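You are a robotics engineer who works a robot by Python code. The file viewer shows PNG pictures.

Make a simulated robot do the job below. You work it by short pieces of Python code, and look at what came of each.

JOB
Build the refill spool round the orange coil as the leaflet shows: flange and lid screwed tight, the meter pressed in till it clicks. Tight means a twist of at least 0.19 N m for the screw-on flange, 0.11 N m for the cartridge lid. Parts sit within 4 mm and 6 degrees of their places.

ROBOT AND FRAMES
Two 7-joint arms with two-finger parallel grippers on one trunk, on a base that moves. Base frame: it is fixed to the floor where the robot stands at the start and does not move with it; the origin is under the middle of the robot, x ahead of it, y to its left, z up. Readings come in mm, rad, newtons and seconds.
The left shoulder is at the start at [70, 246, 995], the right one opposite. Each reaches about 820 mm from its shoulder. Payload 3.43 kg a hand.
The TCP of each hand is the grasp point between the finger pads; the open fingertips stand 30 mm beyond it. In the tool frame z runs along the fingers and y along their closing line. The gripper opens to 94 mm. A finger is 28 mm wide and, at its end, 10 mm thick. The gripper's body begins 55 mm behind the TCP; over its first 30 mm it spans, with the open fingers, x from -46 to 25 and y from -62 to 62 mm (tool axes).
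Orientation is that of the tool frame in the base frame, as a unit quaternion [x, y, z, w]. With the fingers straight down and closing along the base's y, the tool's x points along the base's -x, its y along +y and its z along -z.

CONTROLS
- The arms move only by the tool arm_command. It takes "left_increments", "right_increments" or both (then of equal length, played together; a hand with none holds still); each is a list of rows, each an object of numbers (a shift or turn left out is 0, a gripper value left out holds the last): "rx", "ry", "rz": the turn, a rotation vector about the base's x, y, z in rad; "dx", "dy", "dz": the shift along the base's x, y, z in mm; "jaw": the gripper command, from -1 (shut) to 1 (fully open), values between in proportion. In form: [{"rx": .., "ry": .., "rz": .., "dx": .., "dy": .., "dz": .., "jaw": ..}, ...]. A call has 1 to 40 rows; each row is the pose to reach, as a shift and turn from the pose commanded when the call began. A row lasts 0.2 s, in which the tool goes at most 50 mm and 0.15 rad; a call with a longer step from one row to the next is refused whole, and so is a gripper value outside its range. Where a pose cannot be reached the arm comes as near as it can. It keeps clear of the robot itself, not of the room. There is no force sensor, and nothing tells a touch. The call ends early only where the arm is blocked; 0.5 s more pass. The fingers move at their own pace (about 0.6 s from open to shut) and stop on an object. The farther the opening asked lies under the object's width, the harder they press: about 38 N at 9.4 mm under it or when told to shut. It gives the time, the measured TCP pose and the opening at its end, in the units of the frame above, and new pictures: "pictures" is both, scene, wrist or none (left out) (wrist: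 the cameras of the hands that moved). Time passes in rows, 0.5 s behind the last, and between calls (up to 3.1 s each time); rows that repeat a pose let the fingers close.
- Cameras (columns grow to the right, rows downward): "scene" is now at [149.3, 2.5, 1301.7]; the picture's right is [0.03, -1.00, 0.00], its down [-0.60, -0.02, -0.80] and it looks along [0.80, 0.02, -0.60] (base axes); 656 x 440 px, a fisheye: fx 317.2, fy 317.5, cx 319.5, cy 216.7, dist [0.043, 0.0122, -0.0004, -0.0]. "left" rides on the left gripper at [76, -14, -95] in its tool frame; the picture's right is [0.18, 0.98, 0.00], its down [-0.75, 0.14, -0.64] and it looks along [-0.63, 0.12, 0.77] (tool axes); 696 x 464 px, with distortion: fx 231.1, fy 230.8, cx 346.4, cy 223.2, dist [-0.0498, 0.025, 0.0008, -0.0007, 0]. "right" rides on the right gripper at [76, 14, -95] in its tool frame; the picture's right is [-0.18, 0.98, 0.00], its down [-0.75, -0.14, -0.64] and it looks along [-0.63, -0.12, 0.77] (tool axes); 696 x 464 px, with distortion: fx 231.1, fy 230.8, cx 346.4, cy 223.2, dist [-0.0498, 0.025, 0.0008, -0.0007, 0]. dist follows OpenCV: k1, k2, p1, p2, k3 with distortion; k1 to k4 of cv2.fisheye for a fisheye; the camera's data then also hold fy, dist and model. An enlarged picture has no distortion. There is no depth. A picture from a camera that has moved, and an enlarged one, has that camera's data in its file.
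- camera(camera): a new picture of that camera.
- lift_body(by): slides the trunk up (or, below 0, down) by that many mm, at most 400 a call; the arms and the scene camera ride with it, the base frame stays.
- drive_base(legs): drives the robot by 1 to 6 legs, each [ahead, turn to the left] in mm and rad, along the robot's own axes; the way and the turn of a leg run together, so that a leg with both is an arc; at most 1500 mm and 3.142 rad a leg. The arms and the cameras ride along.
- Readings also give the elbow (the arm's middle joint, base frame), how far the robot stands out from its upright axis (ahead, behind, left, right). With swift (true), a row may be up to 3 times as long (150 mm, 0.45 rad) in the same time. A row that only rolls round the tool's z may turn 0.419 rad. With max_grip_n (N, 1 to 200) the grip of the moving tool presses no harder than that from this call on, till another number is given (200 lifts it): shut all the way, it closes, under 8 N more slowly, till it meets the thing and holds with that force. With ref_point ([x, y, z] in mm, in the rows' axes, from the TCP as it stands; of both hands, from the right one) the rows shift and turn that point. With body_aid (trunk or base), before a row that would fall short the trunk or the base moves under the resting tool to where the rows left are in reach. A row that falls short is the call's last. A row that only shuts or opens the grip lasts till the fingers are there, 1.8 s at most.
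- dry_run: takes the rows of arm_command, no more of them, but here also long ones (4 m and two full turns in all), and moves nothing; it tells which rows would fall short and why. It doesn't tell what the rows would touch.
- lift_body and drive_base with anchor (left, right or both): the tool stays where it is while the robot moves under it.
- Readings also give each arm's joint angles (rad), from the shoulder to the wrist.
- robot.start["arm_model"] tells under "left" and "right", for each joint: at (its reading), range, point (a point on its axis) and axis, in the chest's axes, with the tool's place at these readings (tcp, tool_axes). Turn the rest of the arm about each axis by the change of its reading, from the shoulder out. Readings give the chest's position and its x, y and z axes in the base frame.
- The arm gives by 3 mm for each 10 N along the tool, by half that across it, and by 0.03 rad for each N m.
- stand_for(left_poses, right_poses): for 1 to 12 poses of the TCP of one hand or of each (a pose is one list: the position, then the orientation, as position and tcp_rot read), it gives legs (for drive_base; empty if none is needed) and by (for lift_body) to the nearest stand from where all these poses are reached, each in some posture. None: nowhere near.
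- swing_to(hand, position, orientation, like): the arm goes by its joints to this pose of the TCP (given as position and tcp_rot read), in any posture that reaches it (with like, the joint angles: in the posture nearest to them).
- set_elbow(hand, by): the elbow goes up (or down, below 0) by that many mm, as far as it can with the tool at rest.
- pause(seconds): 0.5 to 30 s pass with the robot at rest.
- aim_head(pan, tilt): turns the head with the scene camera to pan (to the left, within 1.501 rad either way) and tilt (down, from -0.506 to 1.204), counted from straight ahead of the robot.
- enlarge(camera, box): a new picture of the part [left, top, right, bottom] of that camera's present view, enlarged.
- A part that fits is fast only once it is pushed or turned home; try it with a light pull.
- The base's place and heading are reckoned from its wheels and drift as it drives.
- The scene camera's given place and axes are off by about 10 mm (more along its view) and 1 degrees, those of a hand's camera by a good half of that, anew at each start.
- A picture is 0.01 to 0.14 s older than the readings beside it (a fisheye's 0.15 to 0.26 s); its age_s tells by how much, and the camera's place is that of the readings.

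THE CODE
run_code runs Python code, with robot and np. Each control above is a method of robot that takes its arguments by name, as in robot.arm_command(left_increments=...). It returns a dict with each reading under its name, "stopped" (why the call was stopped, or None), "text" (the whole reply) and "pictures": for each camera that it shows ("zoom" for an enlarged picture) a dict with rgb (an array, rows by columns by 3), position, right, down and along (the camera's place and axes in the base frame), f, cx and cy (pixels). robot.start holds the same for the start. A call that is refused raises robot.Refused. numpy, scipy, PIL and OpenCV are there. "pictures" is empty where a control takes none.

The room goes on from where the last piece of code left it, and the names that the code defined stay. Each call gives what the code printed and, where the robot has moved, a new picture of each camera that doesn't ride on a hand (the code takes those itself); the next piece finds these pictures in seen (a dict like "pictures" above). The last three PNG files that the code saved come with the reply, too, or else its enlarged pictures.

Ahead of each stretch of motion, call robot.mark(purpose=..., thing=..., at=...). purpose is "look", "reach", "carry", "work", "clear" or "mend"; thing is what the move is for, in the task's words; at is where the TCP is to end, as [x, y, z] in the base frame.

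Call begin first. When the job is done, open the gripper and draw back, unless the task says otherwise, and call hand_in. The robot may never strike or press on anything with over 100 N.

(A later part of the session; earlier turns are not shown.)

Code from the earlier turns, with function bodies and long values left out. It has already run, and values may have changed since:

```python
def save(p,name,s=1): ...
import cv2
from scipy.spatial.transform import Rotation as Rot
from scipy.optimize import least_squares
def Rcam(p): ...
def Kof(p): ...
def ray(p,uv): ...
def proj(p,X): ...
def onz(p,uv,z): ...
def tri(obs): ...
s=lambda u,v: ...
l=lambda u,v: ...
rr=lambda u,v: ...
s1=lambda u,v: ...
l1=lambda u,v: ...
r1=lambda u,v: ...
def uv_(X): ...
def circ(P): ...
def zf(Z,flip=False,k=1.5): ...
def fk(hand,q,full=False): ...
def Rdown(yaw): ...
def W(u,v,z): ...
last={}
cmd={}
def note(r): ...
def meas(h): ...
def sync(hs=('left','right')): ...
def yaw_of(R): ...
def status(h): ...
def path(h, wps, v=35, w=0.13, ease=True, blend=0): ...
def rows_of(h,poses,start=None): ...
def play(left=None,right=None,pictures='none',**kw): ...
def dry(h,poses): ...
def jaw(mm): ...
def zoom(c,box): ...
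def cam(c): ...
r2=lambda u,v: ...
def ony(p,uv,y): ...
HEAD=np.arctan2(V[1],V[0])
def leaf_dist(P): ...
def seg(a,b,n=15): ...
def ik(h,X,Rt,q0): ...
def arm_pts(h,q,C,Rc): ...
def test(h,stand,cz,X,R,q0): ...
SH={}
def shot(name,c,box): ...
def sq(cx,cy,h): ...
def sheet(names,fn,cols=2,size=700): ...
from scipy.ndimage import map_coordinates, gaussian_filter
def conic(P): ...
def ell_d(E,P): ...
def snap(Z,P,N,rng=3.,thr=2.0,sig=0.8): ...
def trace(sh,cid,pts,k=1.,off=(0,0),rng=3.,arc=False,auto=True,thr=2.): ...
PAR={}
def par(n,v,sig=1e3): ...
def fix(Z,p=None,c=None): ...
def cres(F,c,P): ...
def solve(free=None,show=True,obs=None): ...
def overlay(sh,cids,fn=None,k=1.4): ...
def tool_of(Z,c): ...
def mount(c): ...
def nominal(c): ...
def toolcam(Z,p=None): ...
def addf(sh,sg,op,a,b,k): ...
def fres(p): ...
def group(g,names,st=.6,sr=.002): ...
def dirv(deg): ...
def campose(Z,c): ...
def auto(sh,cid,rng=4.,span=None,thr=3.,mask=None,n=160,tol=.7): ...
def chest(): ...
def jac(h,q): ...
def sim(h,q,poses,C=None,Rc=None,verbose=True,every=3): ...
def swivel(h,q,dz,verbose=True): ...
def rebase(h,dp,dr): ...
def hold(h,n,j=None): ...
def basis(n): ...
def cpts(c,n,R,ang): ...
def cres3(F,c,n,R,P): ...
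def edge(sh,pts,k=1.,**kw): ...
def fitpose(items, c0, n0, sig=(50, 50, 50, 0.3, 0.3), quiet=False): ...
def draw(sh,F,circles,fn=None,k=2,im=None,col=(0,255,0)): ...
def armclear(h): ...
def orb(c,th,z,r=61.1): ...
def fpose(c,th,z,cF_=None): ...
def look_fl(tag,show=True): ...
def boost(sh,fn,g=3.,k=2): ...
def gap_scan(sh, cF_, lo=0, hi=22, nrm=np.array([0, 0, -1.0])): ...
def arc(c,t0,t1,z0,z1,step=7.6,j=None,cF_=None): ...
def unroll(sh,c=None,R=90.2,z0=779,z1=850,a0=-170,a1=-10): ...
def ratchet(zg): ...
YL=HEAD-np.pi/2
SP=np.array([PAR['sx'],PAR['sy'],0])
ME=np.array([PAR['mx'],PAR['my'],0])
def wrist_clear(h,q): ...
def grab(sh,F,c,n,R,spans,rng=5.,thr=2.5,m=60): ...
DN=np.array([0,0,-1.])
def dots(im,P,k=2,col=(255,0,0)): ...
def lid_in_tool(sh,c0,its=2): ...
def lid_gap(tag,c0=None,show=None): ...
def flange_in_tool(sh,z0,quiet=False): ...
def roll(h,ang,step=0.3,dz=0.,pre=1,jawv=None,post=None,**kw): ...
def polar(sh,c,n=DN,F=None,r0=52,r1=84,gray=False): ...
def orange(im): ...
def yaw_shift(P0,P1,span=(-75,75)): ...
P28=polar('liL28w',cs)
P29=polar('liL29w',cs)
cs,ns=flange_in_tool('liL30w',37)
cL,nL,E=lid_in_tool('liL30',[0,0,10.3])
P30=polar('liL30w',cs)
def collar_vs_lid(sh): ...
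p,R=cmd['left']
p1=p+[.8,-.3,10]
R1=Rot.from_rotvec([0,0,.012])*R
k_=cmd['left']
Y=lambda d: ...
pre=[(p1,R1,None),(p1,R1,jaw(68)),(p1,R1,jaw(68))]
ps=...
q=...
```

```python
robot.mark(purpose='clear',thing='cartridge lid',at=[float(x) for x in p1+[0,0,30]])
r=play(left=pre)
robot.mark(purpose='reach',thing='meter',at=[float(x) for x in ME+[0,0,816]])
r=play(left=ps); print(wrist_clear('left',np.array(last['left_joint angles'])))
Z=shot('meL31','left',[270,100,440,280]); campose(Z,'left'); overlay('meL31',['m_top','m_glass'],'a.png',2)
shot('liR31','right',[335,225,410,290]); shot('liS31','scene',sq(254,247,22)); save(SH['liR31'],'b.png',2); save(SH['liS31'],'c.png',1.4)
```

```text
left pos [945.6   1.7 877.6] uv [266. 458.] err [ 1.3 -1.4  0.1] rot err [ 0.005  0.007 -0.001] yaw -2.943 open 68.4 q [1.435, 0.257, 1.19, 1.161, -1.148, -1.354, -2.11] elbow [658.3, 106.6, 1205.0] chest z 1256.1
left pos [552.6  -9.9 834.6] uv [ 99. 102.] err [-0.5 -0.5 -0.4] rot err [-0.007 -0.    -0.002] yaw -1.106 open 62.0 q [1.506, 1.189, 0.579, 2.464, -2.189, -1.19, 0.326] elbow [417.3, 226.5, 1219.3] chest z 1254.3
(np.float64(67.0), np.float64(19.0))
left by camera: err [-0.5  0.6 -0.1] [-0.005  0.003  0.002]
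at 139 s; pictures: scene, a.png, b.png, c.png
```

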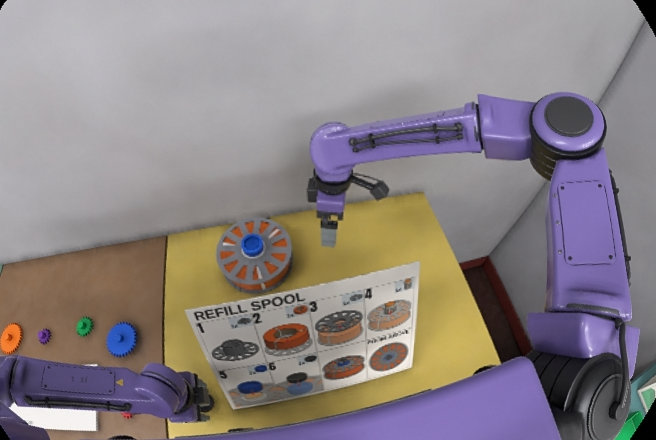

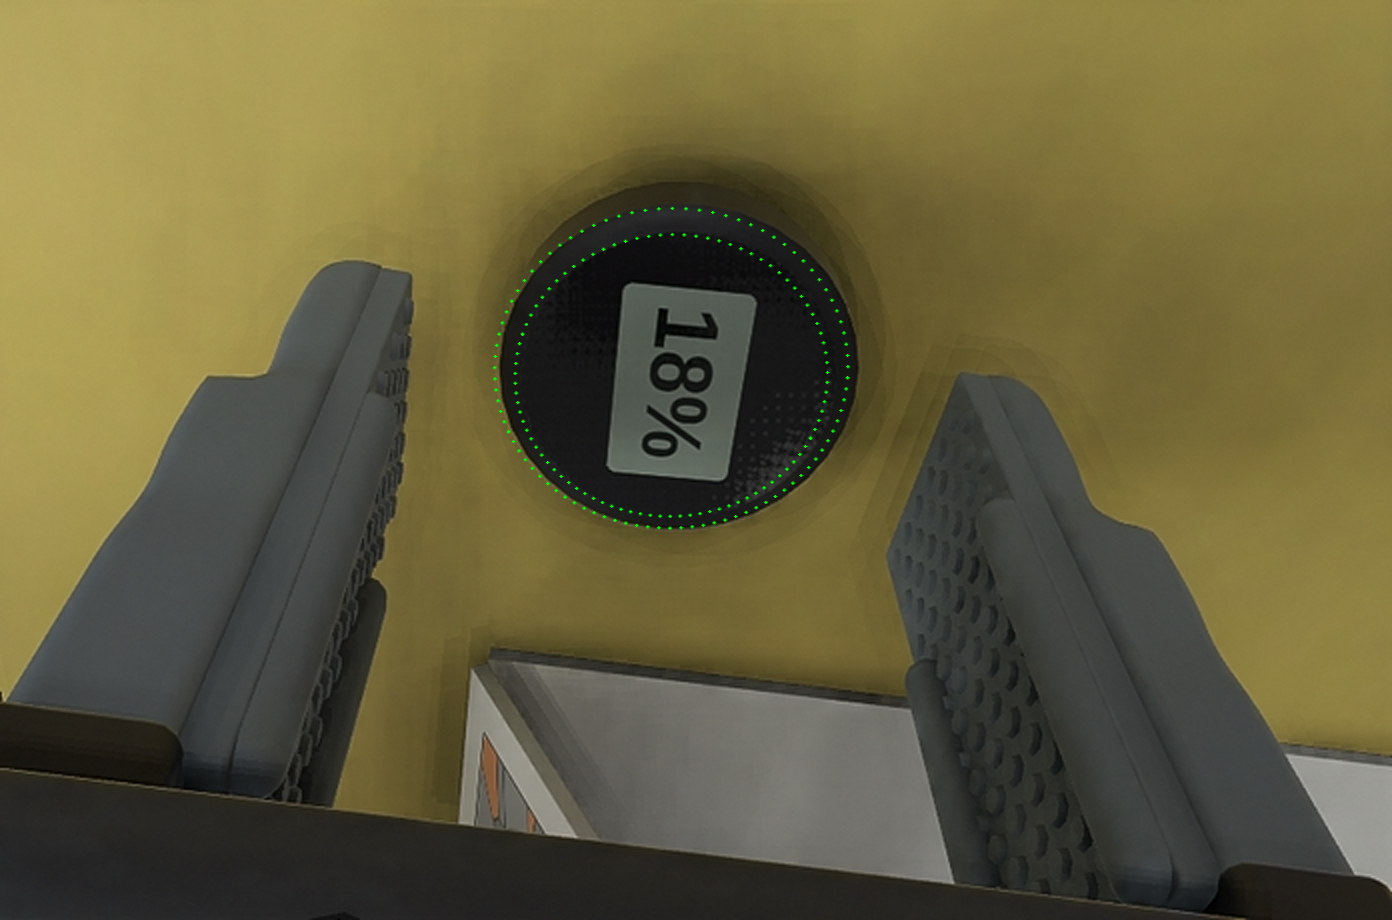

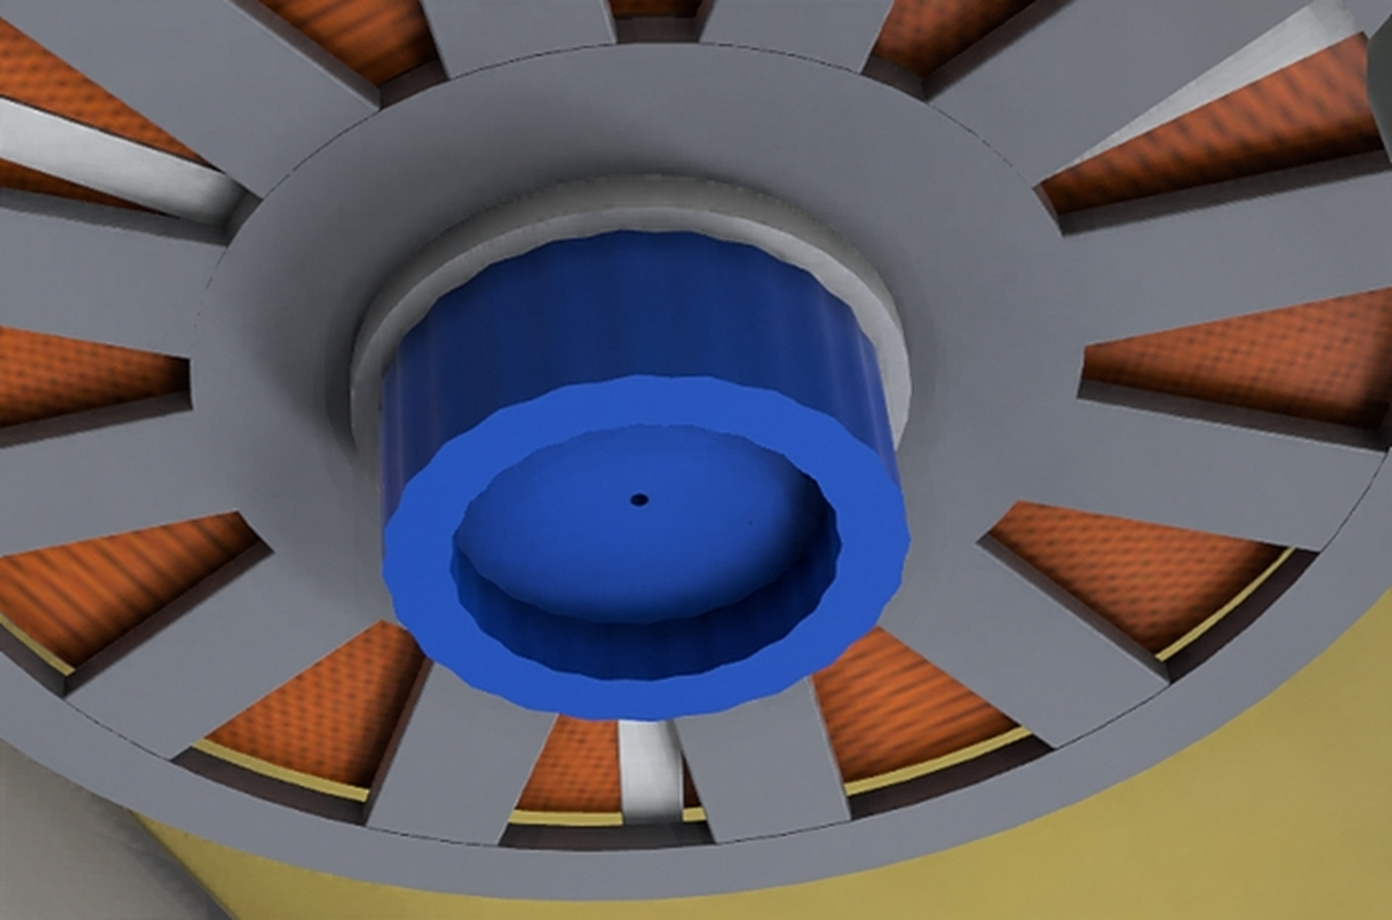

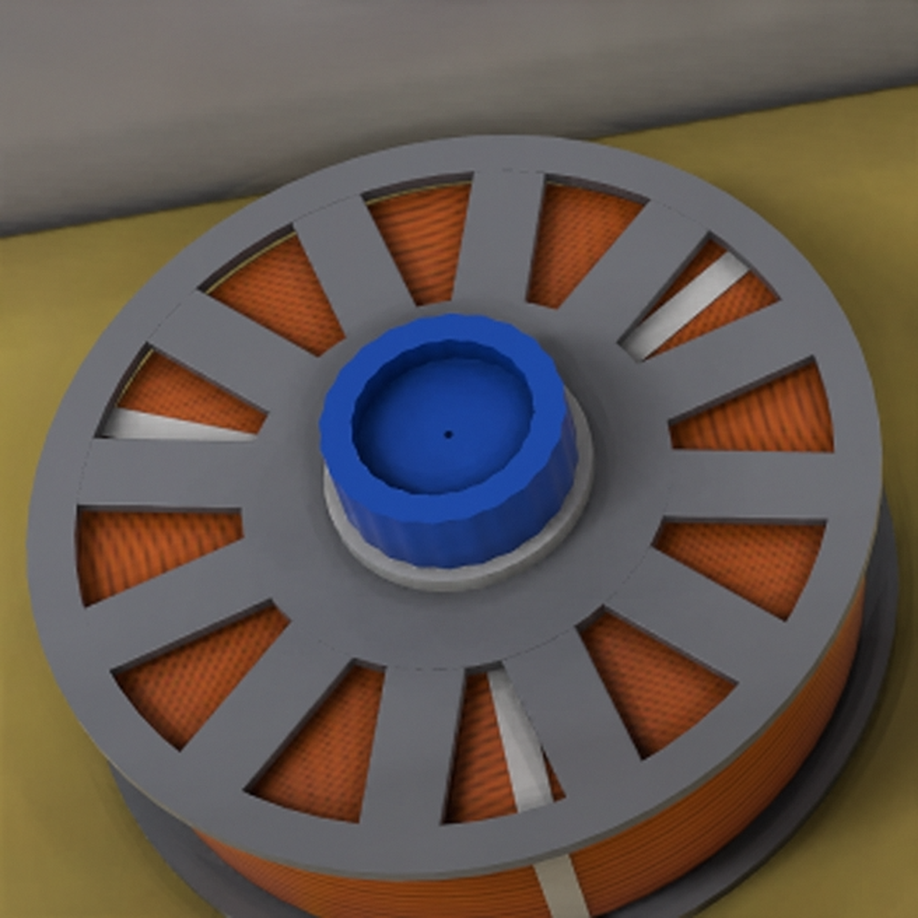

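```python
Ft=toolcam(SH['meL31'])
e1=edge('meL31',[(510,310),(500,370),(525,452),(590,510),(675,529),(760,510),(830,450),(857,370),(848,315)],2,arc=True,rng=2.5)
e2=edge('meL31',[(545,240),(580,208),(630,187),(680,181),(735,188),(785,212),(820,245)],2,arc=True,rng=2.)
e3=edge('meL31',[(560,252),(615,218),(680,207),(745,218),(800,252)],2,auto=False)
cM,nM=fitpose([(Ft,0,22.8,e1),(Ft,-7.4,22.8,e2)],[0,0,42],DN,sig=(20,20,20,.004,.004))
print(cres3(Ft,cM,nM,22.8,e3).round(1))
draw('meL31',Ft,[(cM,nM,22.8),(cM-7.4*nM,nM,22.8),(cM+nM,nM,20)],'a.png')
t,Rt=tool_of(SH['meL31'],'left'); print('world',t+Rt@cM,'model',ME,PAR['zt']+PAR['Hm'])
```

```text
80 rms 0.14; 70 rms 0.23; 
centre [ 0.67  1.13 40.37] normal [ 0. -0. -1.] sd [0.081 0.048 0.195 0.004 0.004]
[2.4 1.5 1.9 2.  2.9]
world [553.189  -7.97  794.518] model [553.109  -9.438   0.   ] 792.8426455622201
at 139 s; pictures: a.png
```

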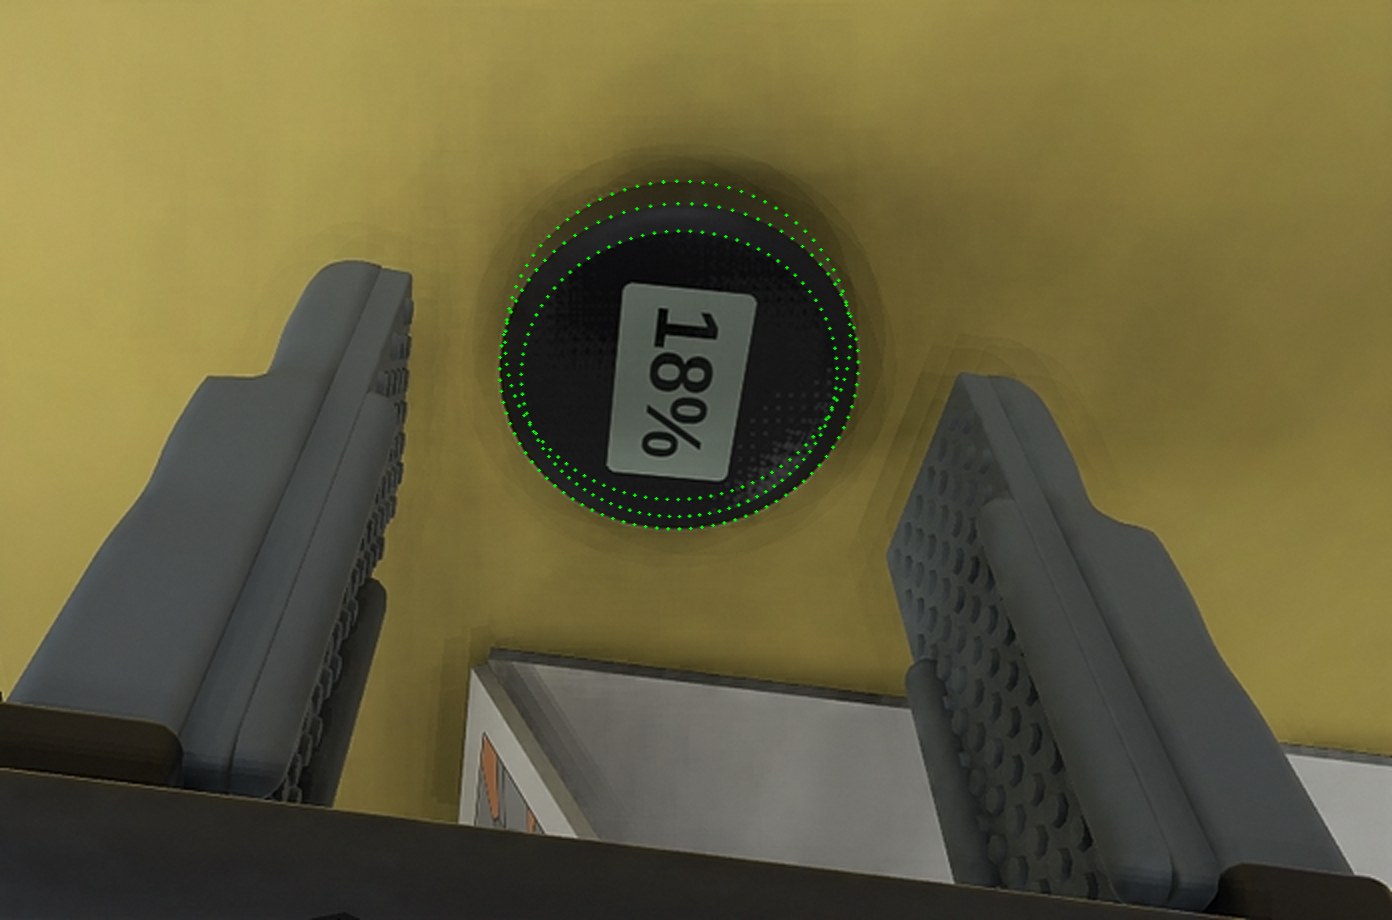

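```python
rebase('left',[-.5,0,-.25],[-.006,.0015,0])
p,R=cmd['left']; g=p+Rdown(YL).apply([.4,1.15,0])+[0,0,-16.9]; RY=Rdown(YL)
ps=path('left',[(g,RY,jaw(56))],v=7)+[(g,RY,-1)]*2
r=play(left=ps,max_grip_n=34)
if not r['stopped'] and 42<last['left_opening']<47.5:
    LT=SP+[1.2,.3,0]
    ps=path('left',[(g+[0,0,14]-dirv(0)*3,None),(W(76,150,848),None),(W(70,240,865),None),(W(74,335,900),None),(W(160,410,922),None),(LT-dirv(30)*15+[0,0,921],None),(LT+[0,0,911],None)],v=34,blend=.7)
    robot.mark(purpose='carry',thing='meter',at=[float(x) for x in LT+[0,0,898]])
    r=play(left=ps)
Z=shot('meL32','left',[290,130,420,260]); campose(Z,'left'); shot('meL32w','left',[100,20,600,330]); shot('meR32','right',[335,230,410,295])
save(SH['meL32'],'a.png',2); save(SH['meR32'],'b.png',2)
```

```text
left pos [555.1  -9.1 818.8] uv [100. 104.] err [ 1.6 -0.5  0.9] rot err [0.002 0.003 0.001] yaw -1.103 open 44.0 q [1.461, 1.131, 0.59, 2.407, -2.222, -1.155, 0.358] elbow [429.9, 225.2, 1214.1] chest z 1254.2
left pos [946.7   1.8 910.8] uv [266. 459.] err [ 1.7 -1.3 -0.2] rot err [-0.001 -0.002  0.001] yaw -1.103 open 44.0 q [1.618, 0.241, 1.028, 1.237, -0.981, -1.279, -0.291] elbow [664.1, 106.5, 1250.3] chest z 1253.2
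left by camera: err [-0.2  0.5  0.8] [ 0.003 -0.001 -0.   ]
at 145 s; pictures: scene, a.png, b.png
```

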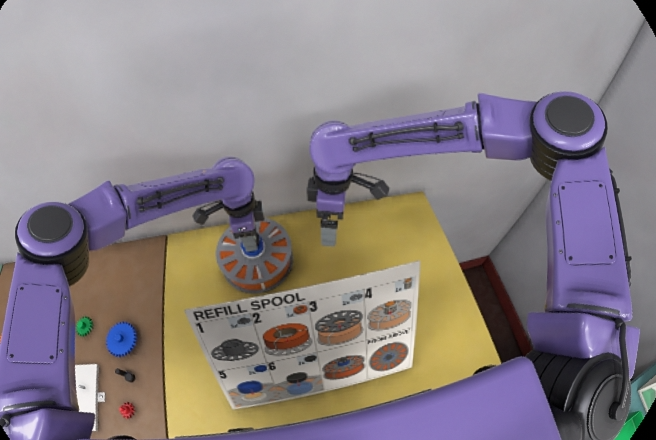

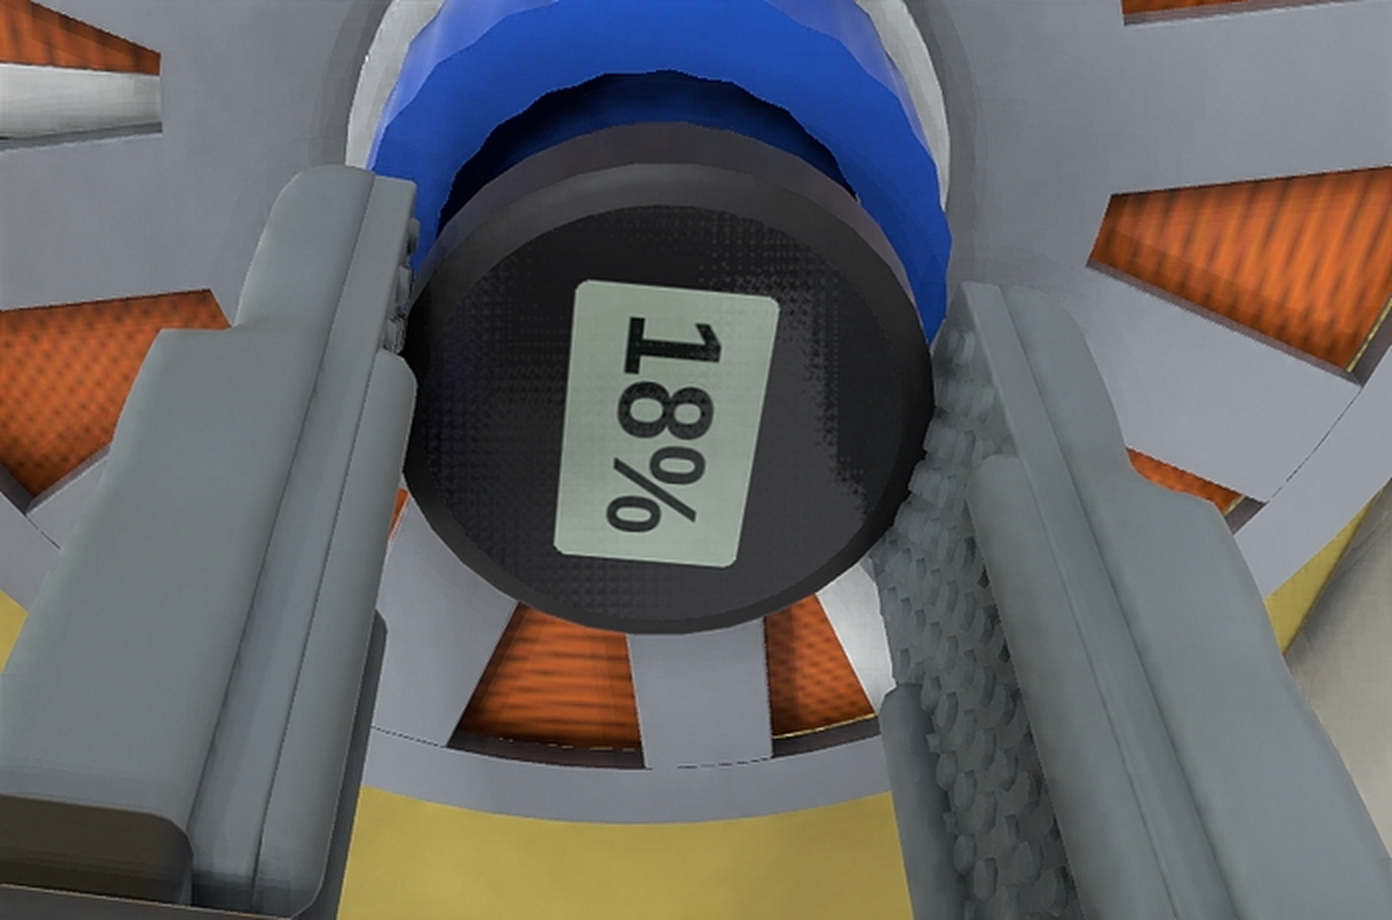

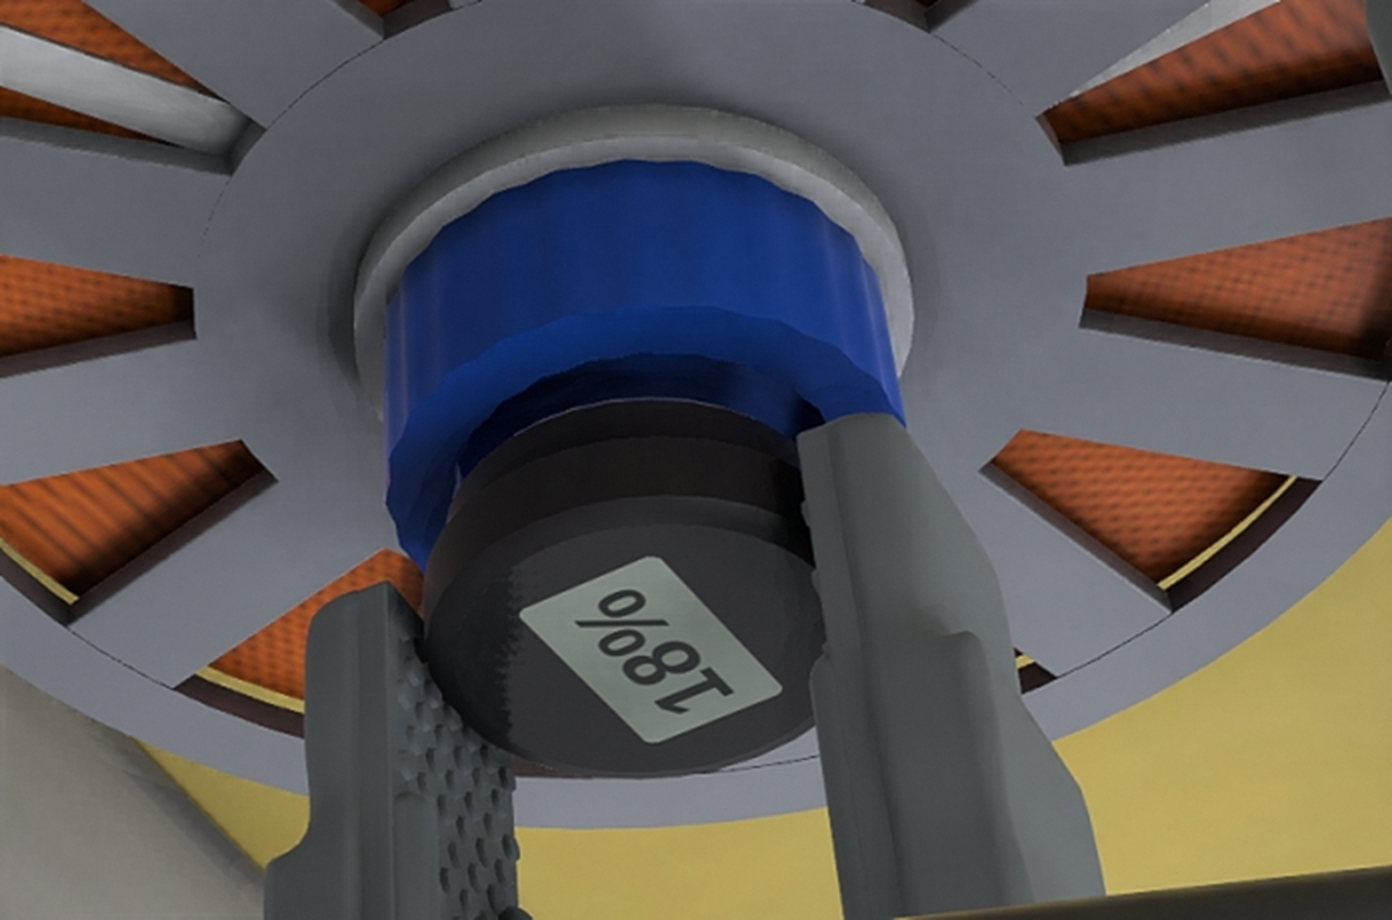

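```python
shot('meL32b','left',[270,90,440,270]); FLw=fix(SH['meL32']); FLb=fix(SH['meL32b']); FR=fix(SH['meR32']); UP=np.array([0,0,1.])
m1=edge('meL32',[(440,262),(500,208),(590,172),(670,163),(760,177),(840,220),(900,285),(930,360)],2,arc=True,rng=2.5)
m2=edge('meL32',[(410,490),(450,555),(520,603),(600,629),(670,634),(750,618),(830,585),(875,548)],2,arc=True,rng=2.5)
m3=edge('meL32',[(445,218),(500,170),(580,133),(670,122),(760,136),(830,175),(880,228)],2,arc=True,rng=2.5)
r1=edge('meR32',[(435,590),(480,545),(560,508),(650,495),(730,499),(800,522)],2,arc=True,rng=2.5,thr=1.)
r2=edge('meR32',[(490,745),(550,768),(620,778),(700,772),(770,750),(810,725)],2,auto=False)
r3=edge('meR32',[(470,472),(520,432),(580,406),(650,396),(720,404),(790,436)],2,arc=True,rng=2.5,thr=1.)
ZL=866.
def lidfit(sh,F,spans,c):
    for rng in (14,6,4):
        e1=grab(sh,F,c,UP,27.9,spans,rng=rng); e2=grab(sh,F,c,UP,20.7,[(a+8,b-8) for a,b in spans],rng=rng); e3=grab(sh,F,c-[0,0,21],UP,27.9,[(a+15,b-15) for a,b in spans],rng=rng)
        it=[(F,0,27.9,e1),(F,0,20.7,e2),(F,-21,27.9,e3)]
        it=[(F,h,R,e[np.abs(cres3(F,c+[0,0,h],UP,R,e)-np.median(cres3(F,c+[0,0,h],UP,R,e)))<(9 if rng>5 else 2.5)]) for F,h,R,e in it]
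        c,n=fitpose(it,c,UP,sig=(9,9,.01,.0005,.0005),quiet=rng>4)
    return c,np.vstack([x[3] for x in it])
cl_L,EL=lidfit('meL32b',FLb,[(127-55,127+55)],LT+[0,0,ZL]); cl_R,ER=lidfit('meR32',FR,[(-81-58,-81+45)],LT+[0,0,ZL])
def f(x,rep=False):
    d=x[:3]; out=[cres3(FLw,cl_L+d,UP,x[3],np.r_[m1,m2]),cres3(FLw,cl_L+d-[0,0,x[4]],UP,x[3],m3),cres3(FR,cl_R+d,UP,x[3],np.r_[r1,r2]),cres3(FR,cl_R+d-[0,0,x[5]],UP,x[6],r3)]
    if rep: print([np.sqrt((o**2).mean()).round(2) for o in out])
    return np.r_[np.concatenate(out)/2,(x[3]-22.8)/.2,(x[4]-7.4)/.5,(x[5]-15.4)/.3,(x[6]-19.8)/.5]
o=least_squares(f,[0,0,20,22.8,7.4,15.4,19.8]); f(o.x,True); print(o.x); dM=o.x[:3]
im=draw('meL32b',FLb,[(cl_L,UP,27.9),(cl_L,UP,20.7),(cl_L+dM,UP,22.8)]); dots(im,EL); save(im,'a.png')
im=draw('meR32',FR,[(cl_R,UP,27.9),(cl_R,UP,20.7),(cl_R+dM,UP,22.8),(cl_R+dM-[0,0,15.4],UP,o.x[6])]); dots(im,ER); save(im,'b.png')
Ft=toolcam(SH['meL32']); cM,nM=fitpose([(Ft,0,22.8,np.r_[m1,m2]),(Ft,-7.4,22.8,m3)],[0,0,24],DN,sig=(20,20,20,.03,.03))
```

```text
60 rms 0.7; 60 rms 0.54; 60 rms 0.68; 
centre [944.26   3.32 866.  ] normal [ 0. -0.  1.] sd [0.038 0.032 0.01  0.    0.   ]
57 rms 0.68; 54 rms 0.62; 60 rms 0.55; 
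centre [944.     1.97 866.  ] normal [-0. -0.  1.] sd [0.054 0.029 0.01  0.    0.   ]
[np.float64(0.31), np.float64(0.44), np.float64(0.91), np.float64(0.46)]
[ 1.545 -0.877 21.231 23.014  7.817 15.618 19.638]
151 rms 0.34; 75 rms 0.53; 
centre [-0.6   0.04 23.03] normal [-0.003 -0.004 -1.   ] sd [0.085 0.041 0.19  0.004 0.005]
at 145 s; pictures: a.png, b.png
```

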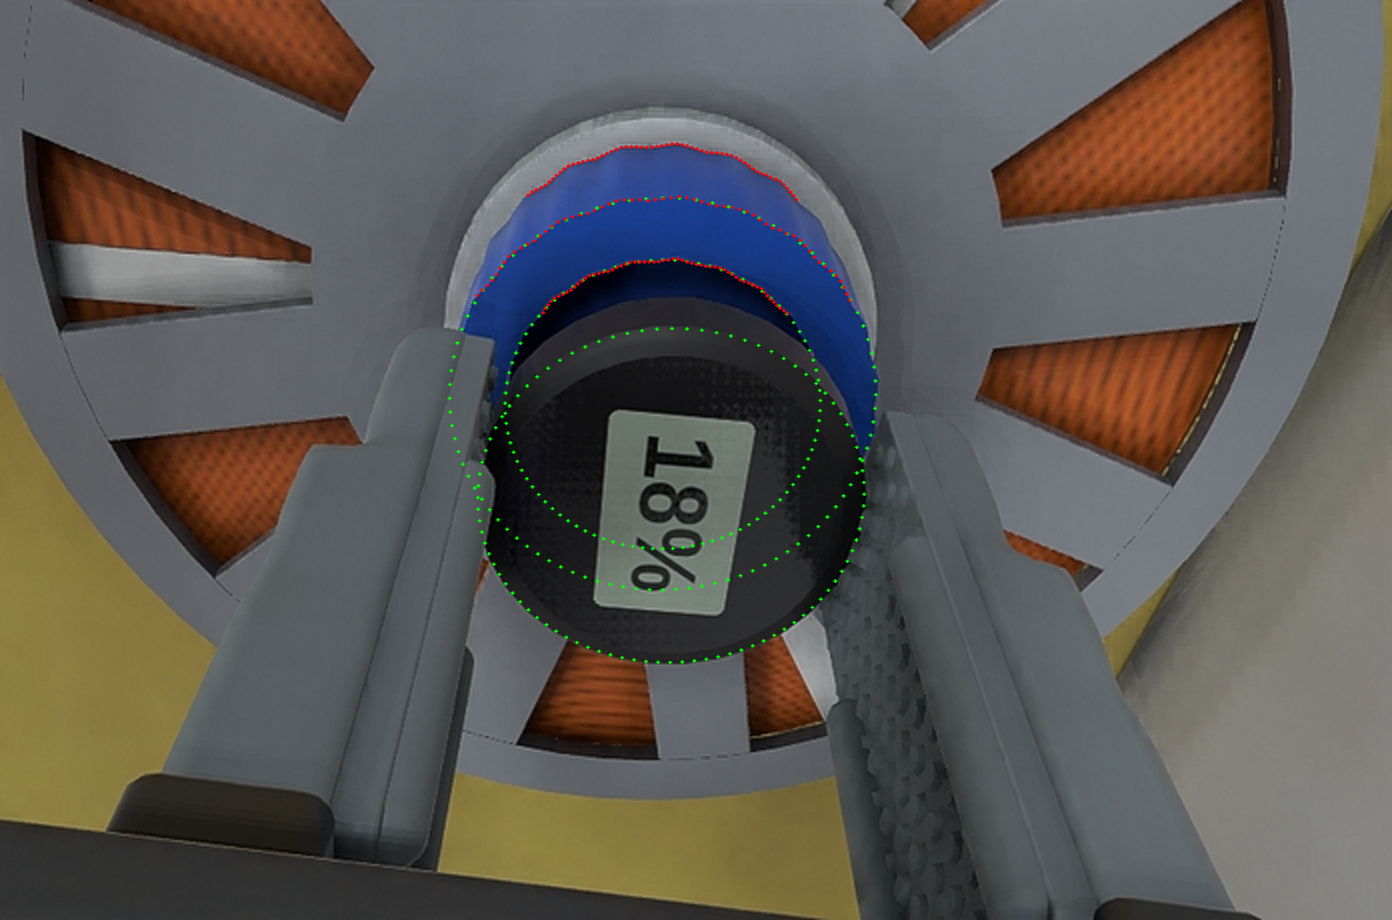

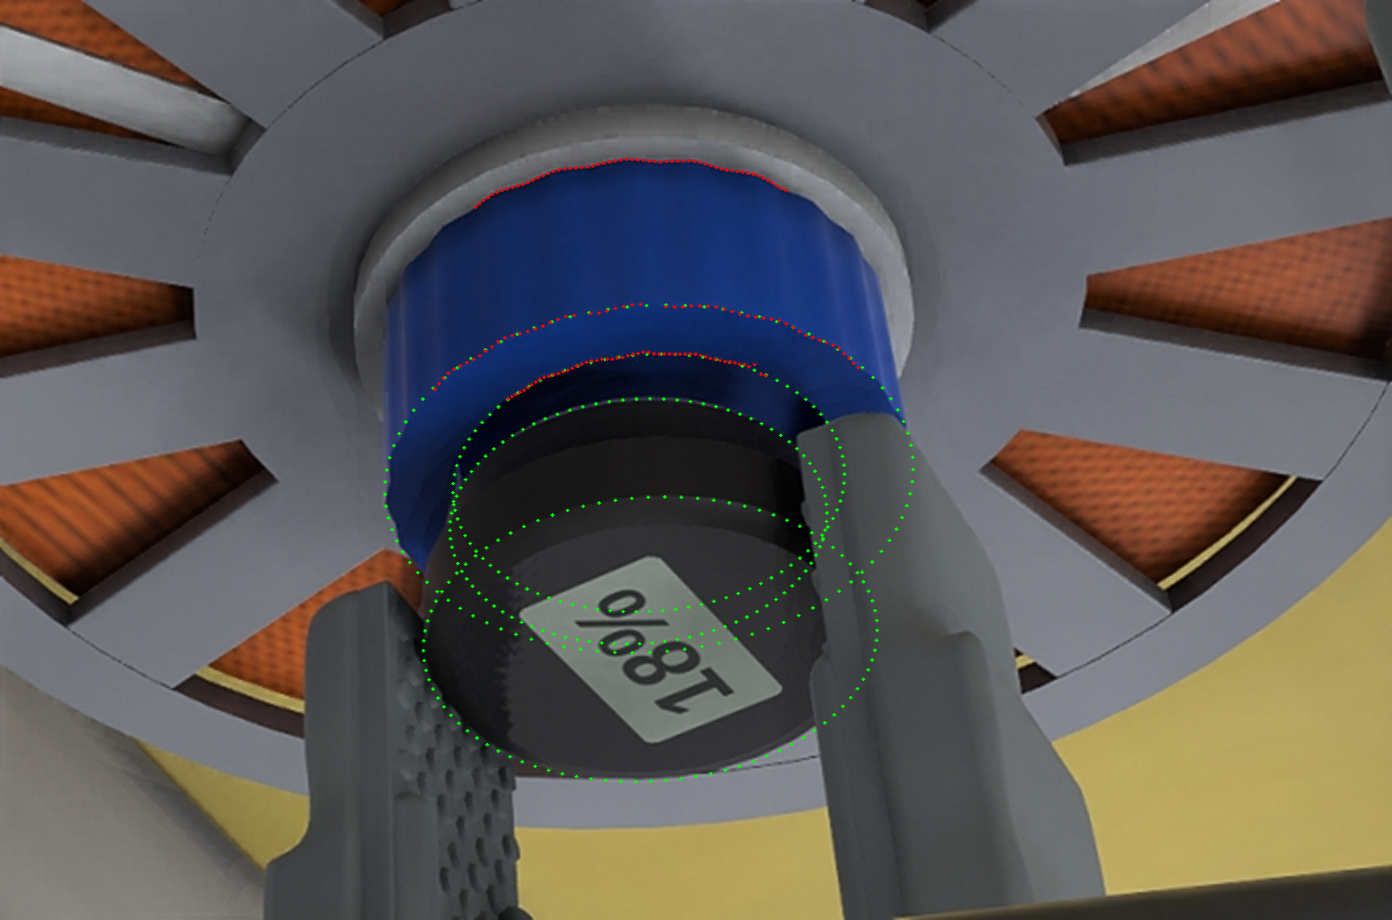

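```python
p,R=cmd['left']; p=p+[-1.55,.88,0]; PM0=p.copy()
r=play(left=[(p+[0,0,-d],R,None) for d in (1,3,4.5,6,7.5,9,10.5)])
def meter_off(tag,d0):
    shot('meL'+tag,'left',[270,90,440,270]); campose(SH['meL'+tag],'left'); shot('meR'+tag,'right',[335,230,410,295]); shot('meL'+tag+'w','left',[100,20,600,330])
    FL_=fix(SH['meL'+tag]); FR_=fix(SH['meR'+tag])
    def lf(sh,F,spans):
        c=LT+[0,0,ZL]
        for rng in (14,6,4):
            it=[(F,0,27.9,grab(sh,F,c,UP,27.9,spans,rng=rng)),(F,-21,27.9,grab(sh,F,c-[0,0,21],UP,27.9,[(a+15,b-15) for a,b in spans],rng=rng))]
            if rng>10: it=it[1:]
            it=[(F,h,R,e[np.abs(cres3(F,c+[0,0,h],UP,R,e)-np.median(cres3(F,c+[0,0,h],UP,R,e)))<(9 if rng>5 else 2.5)]) for F,h,R,e in it]
            c,n=fitpose(it,c,UP,sig=(9,9,.01,.0005,.0005),quiet=True)
        return c
    a=lf('meL'+tag,FL_,[(72,182)]); b=lf('meR'+tag,FR_,[(-139,-36)]); d=np.array(d0,float)
    draw('meL'+tag,FL_,[(a,UP,27.9),(a+d,UP,23),(a+d-[0,0,7.8],UP,23)],'a.png'); draw('meR'+tag,FR_,[(b,UP,27.9),(b+d,UP,23),(b+d-[0,0,7.8],UP,23)],'b.png')
    return a,b
cs0,_=flange_in_tool('meL32w',70.5)
meter_off('33',[0,0,10.7]); cs,_=flange_in_tool('meL33w',60); print('sunk',cs0[2]-cs[2])
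```

```text
left pos [945.9   5.3 899.9] uv [263. 460.] err [ 2.4  1.3 -0.6] rot err [-0.001 -0.002  0.001] yaw -1.103 open 44.0 q [1.597, 0.237, 1.018, 1.223, -0.993, -1.258, -0.305] elbow [664.5, 104.0, 1241.4] chest z 1253.2
111 rms 0.13; 
centre [ 1.43 -1.66 70.22] normal [ 0.  0. -1.] sd [0.311 0.175 0.147 0.003 0.003]
left by camera: err [ 1.2  1.1 -1.2] [ 0.002 -0.001 -0.   ]
110 rms 0.1; 
centre [-1.1  -1.25 58.72] normal [ 0.  0. -1.] sd [0.309 0.179 0.134 0.003 0.003]
sunk 11.494122207582578
at 147 s; pictures: scene, a.png, b.png
```

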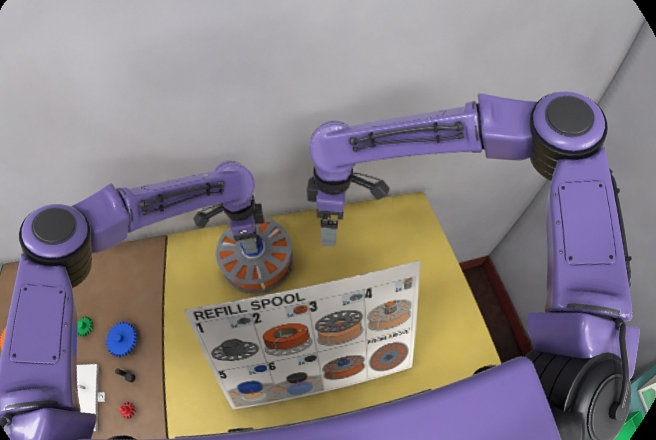

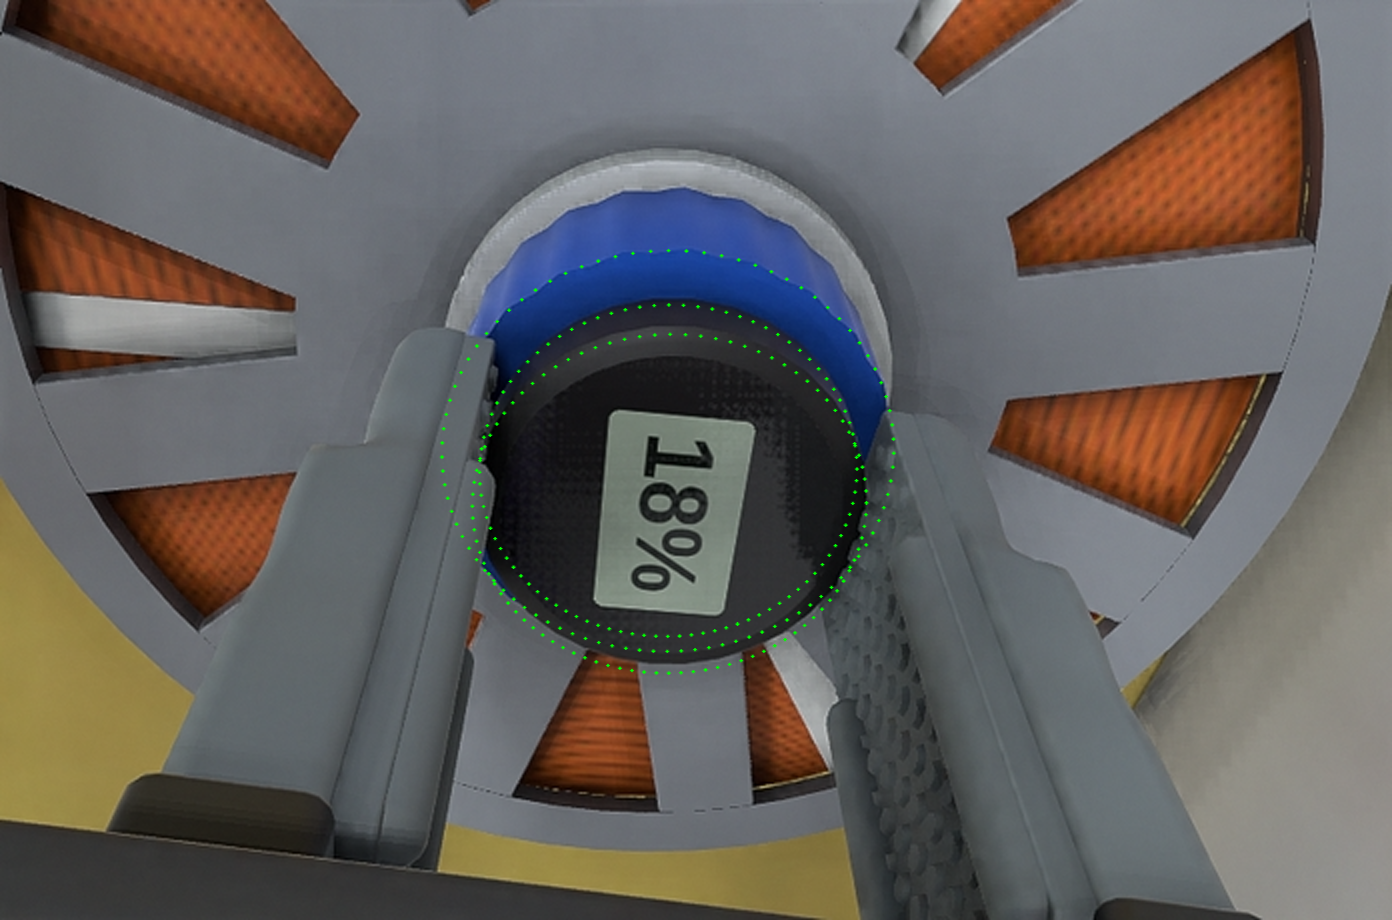

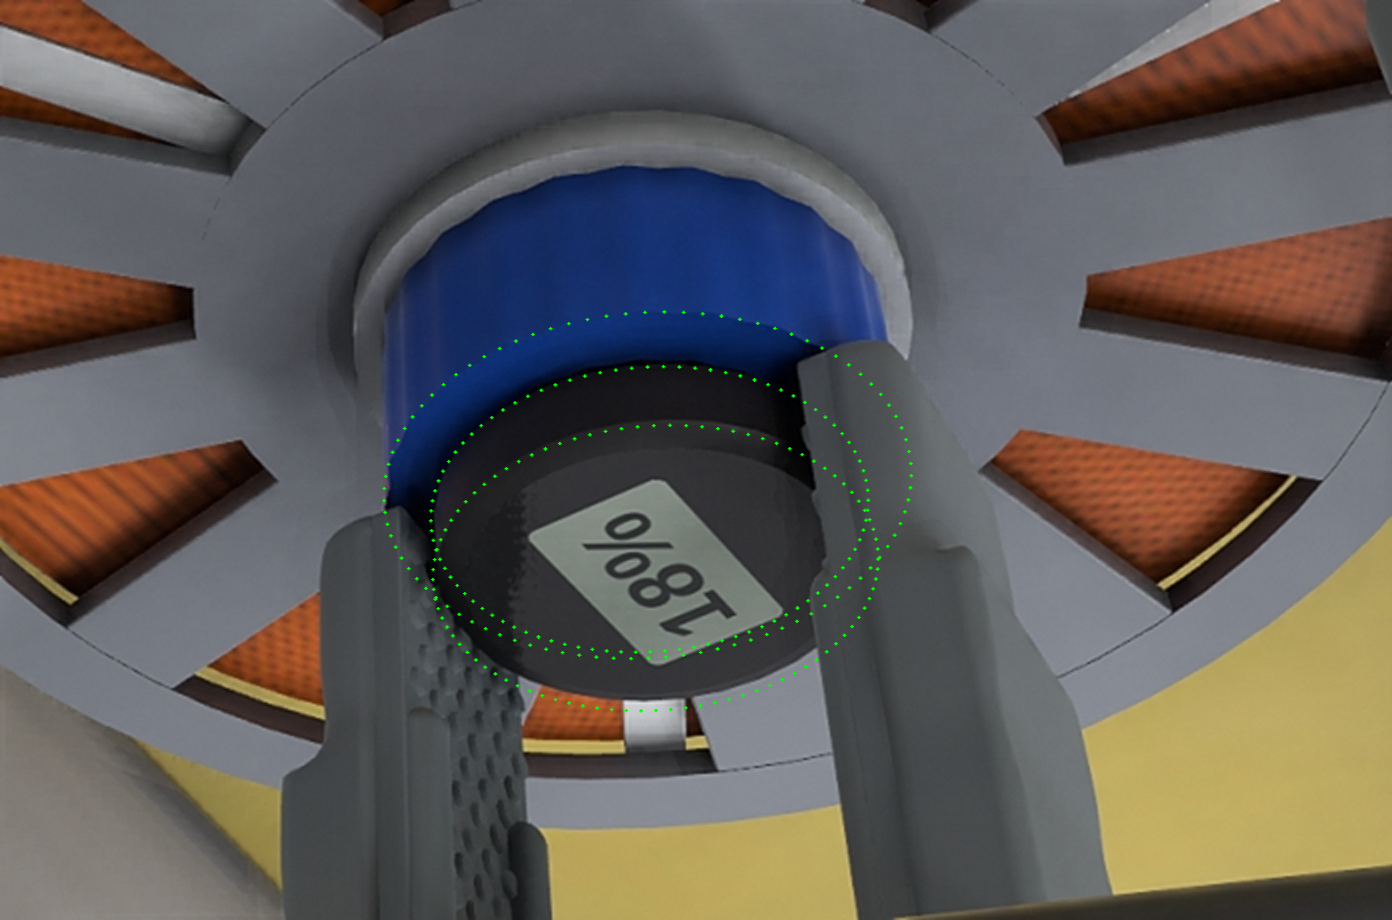

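```python
print(cmd['left'][0], cmd['left'][1].as_quat(), PM0)
print(last['text'] if 'text' in last else last)
```

```text
[943.485   4.    900.5  ] [0.524 0.851 0.    0.   ] [943.485   4.    911.   ]
{'stopped': None, 'taken': '', 'clock': 146.8, 'left_position': [945.9, 5.3, 899.9], 'left_tcp_rot': [0.524, 0.852, 0.0, 0.001], 'left_opening': 44.0, 'left_joint angles': [1.597, 0.237, 1.018, 1.223, -0.993, -1.258, -0.305], 'left_elbow': [664.5, 104.0, 1241.4], 'right_position': [978.1, -189.2, 1005.8], 'right_tcp_rot': [0.758, -0.653, 0.001, 0.001], 'right_opening': 89.2, 'right_joint angles': [1.97, 0.482, 0.923, 1.707, -0.883, -1.297, 0.143], 'right_elbow': [930.2, -488.8, 1338.4], "right joints allow a turn about the tool's z of": [3.84, -3.316], 'trunk travel left (down, up)': [-834.0, 6.0], 'robot x, y, heading': [475.8, -315.8, 0.472], 'stands out': [617.0, 272.0, 369.0, 437.0], 'chest position': [477.9, -314.7, 1253.2], 'chest axes': [[0.8907, 0.4545, -0.0004], [-0.4545, 0.8907, 0.0], [0.0003, 0.0002, 1.0]], 'head pan, tilt': [-0.202, 0.949], 'stopped in row 7 (right hand)': 'the arm was blocked; the commanded pose is now the measured one', "left joints allow a turn about the tool's z of": [2.793, -4.014]}
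at 147 s; pictures: none, as the robot has not moved
```

```python
p0,R0=cmd['left']
robot.mark(purpose='work',thing='meter',at=[float(p0[0]),float(p0[1]),float(p0[2]-2)])
ps=[(p0+[0,0,-d],R0,-1) for d in (2,4,6,8,10,12,12)]
r=play(left=ps,max_grip_n=200)
a,b=meter_off('P',[0,0,7.8])
print(flange_in_tool('meLPw',57))
```

```text
left pos [945.1   4.5 897.7] uv [263. 459.] err [1.6 0.5 9.2] rot err [ 0.003 -0.002  0.003] yaw -1.101 open 44.0 q [1.559, 0.236, 1.051, 1.192, -1.018, -1.278, -0.307] elbow [663.4, 108.0, 1241.8] chest z 1256.7
left by camera: err [1.7 1.4 8.3] [ 0.004 -0.001  0.002]
110 rms 0.11; 
centre [-0.95 -1.11 57.22] normal [ 0.  0. -1.] sd [0.308 0.18  0.132 0.003 0.003]
(array([-0.951, -1.108, 57.217]), array([ 0.,  0., -1.]))
at 148 s; pictures: scene, a.png, b.png
```

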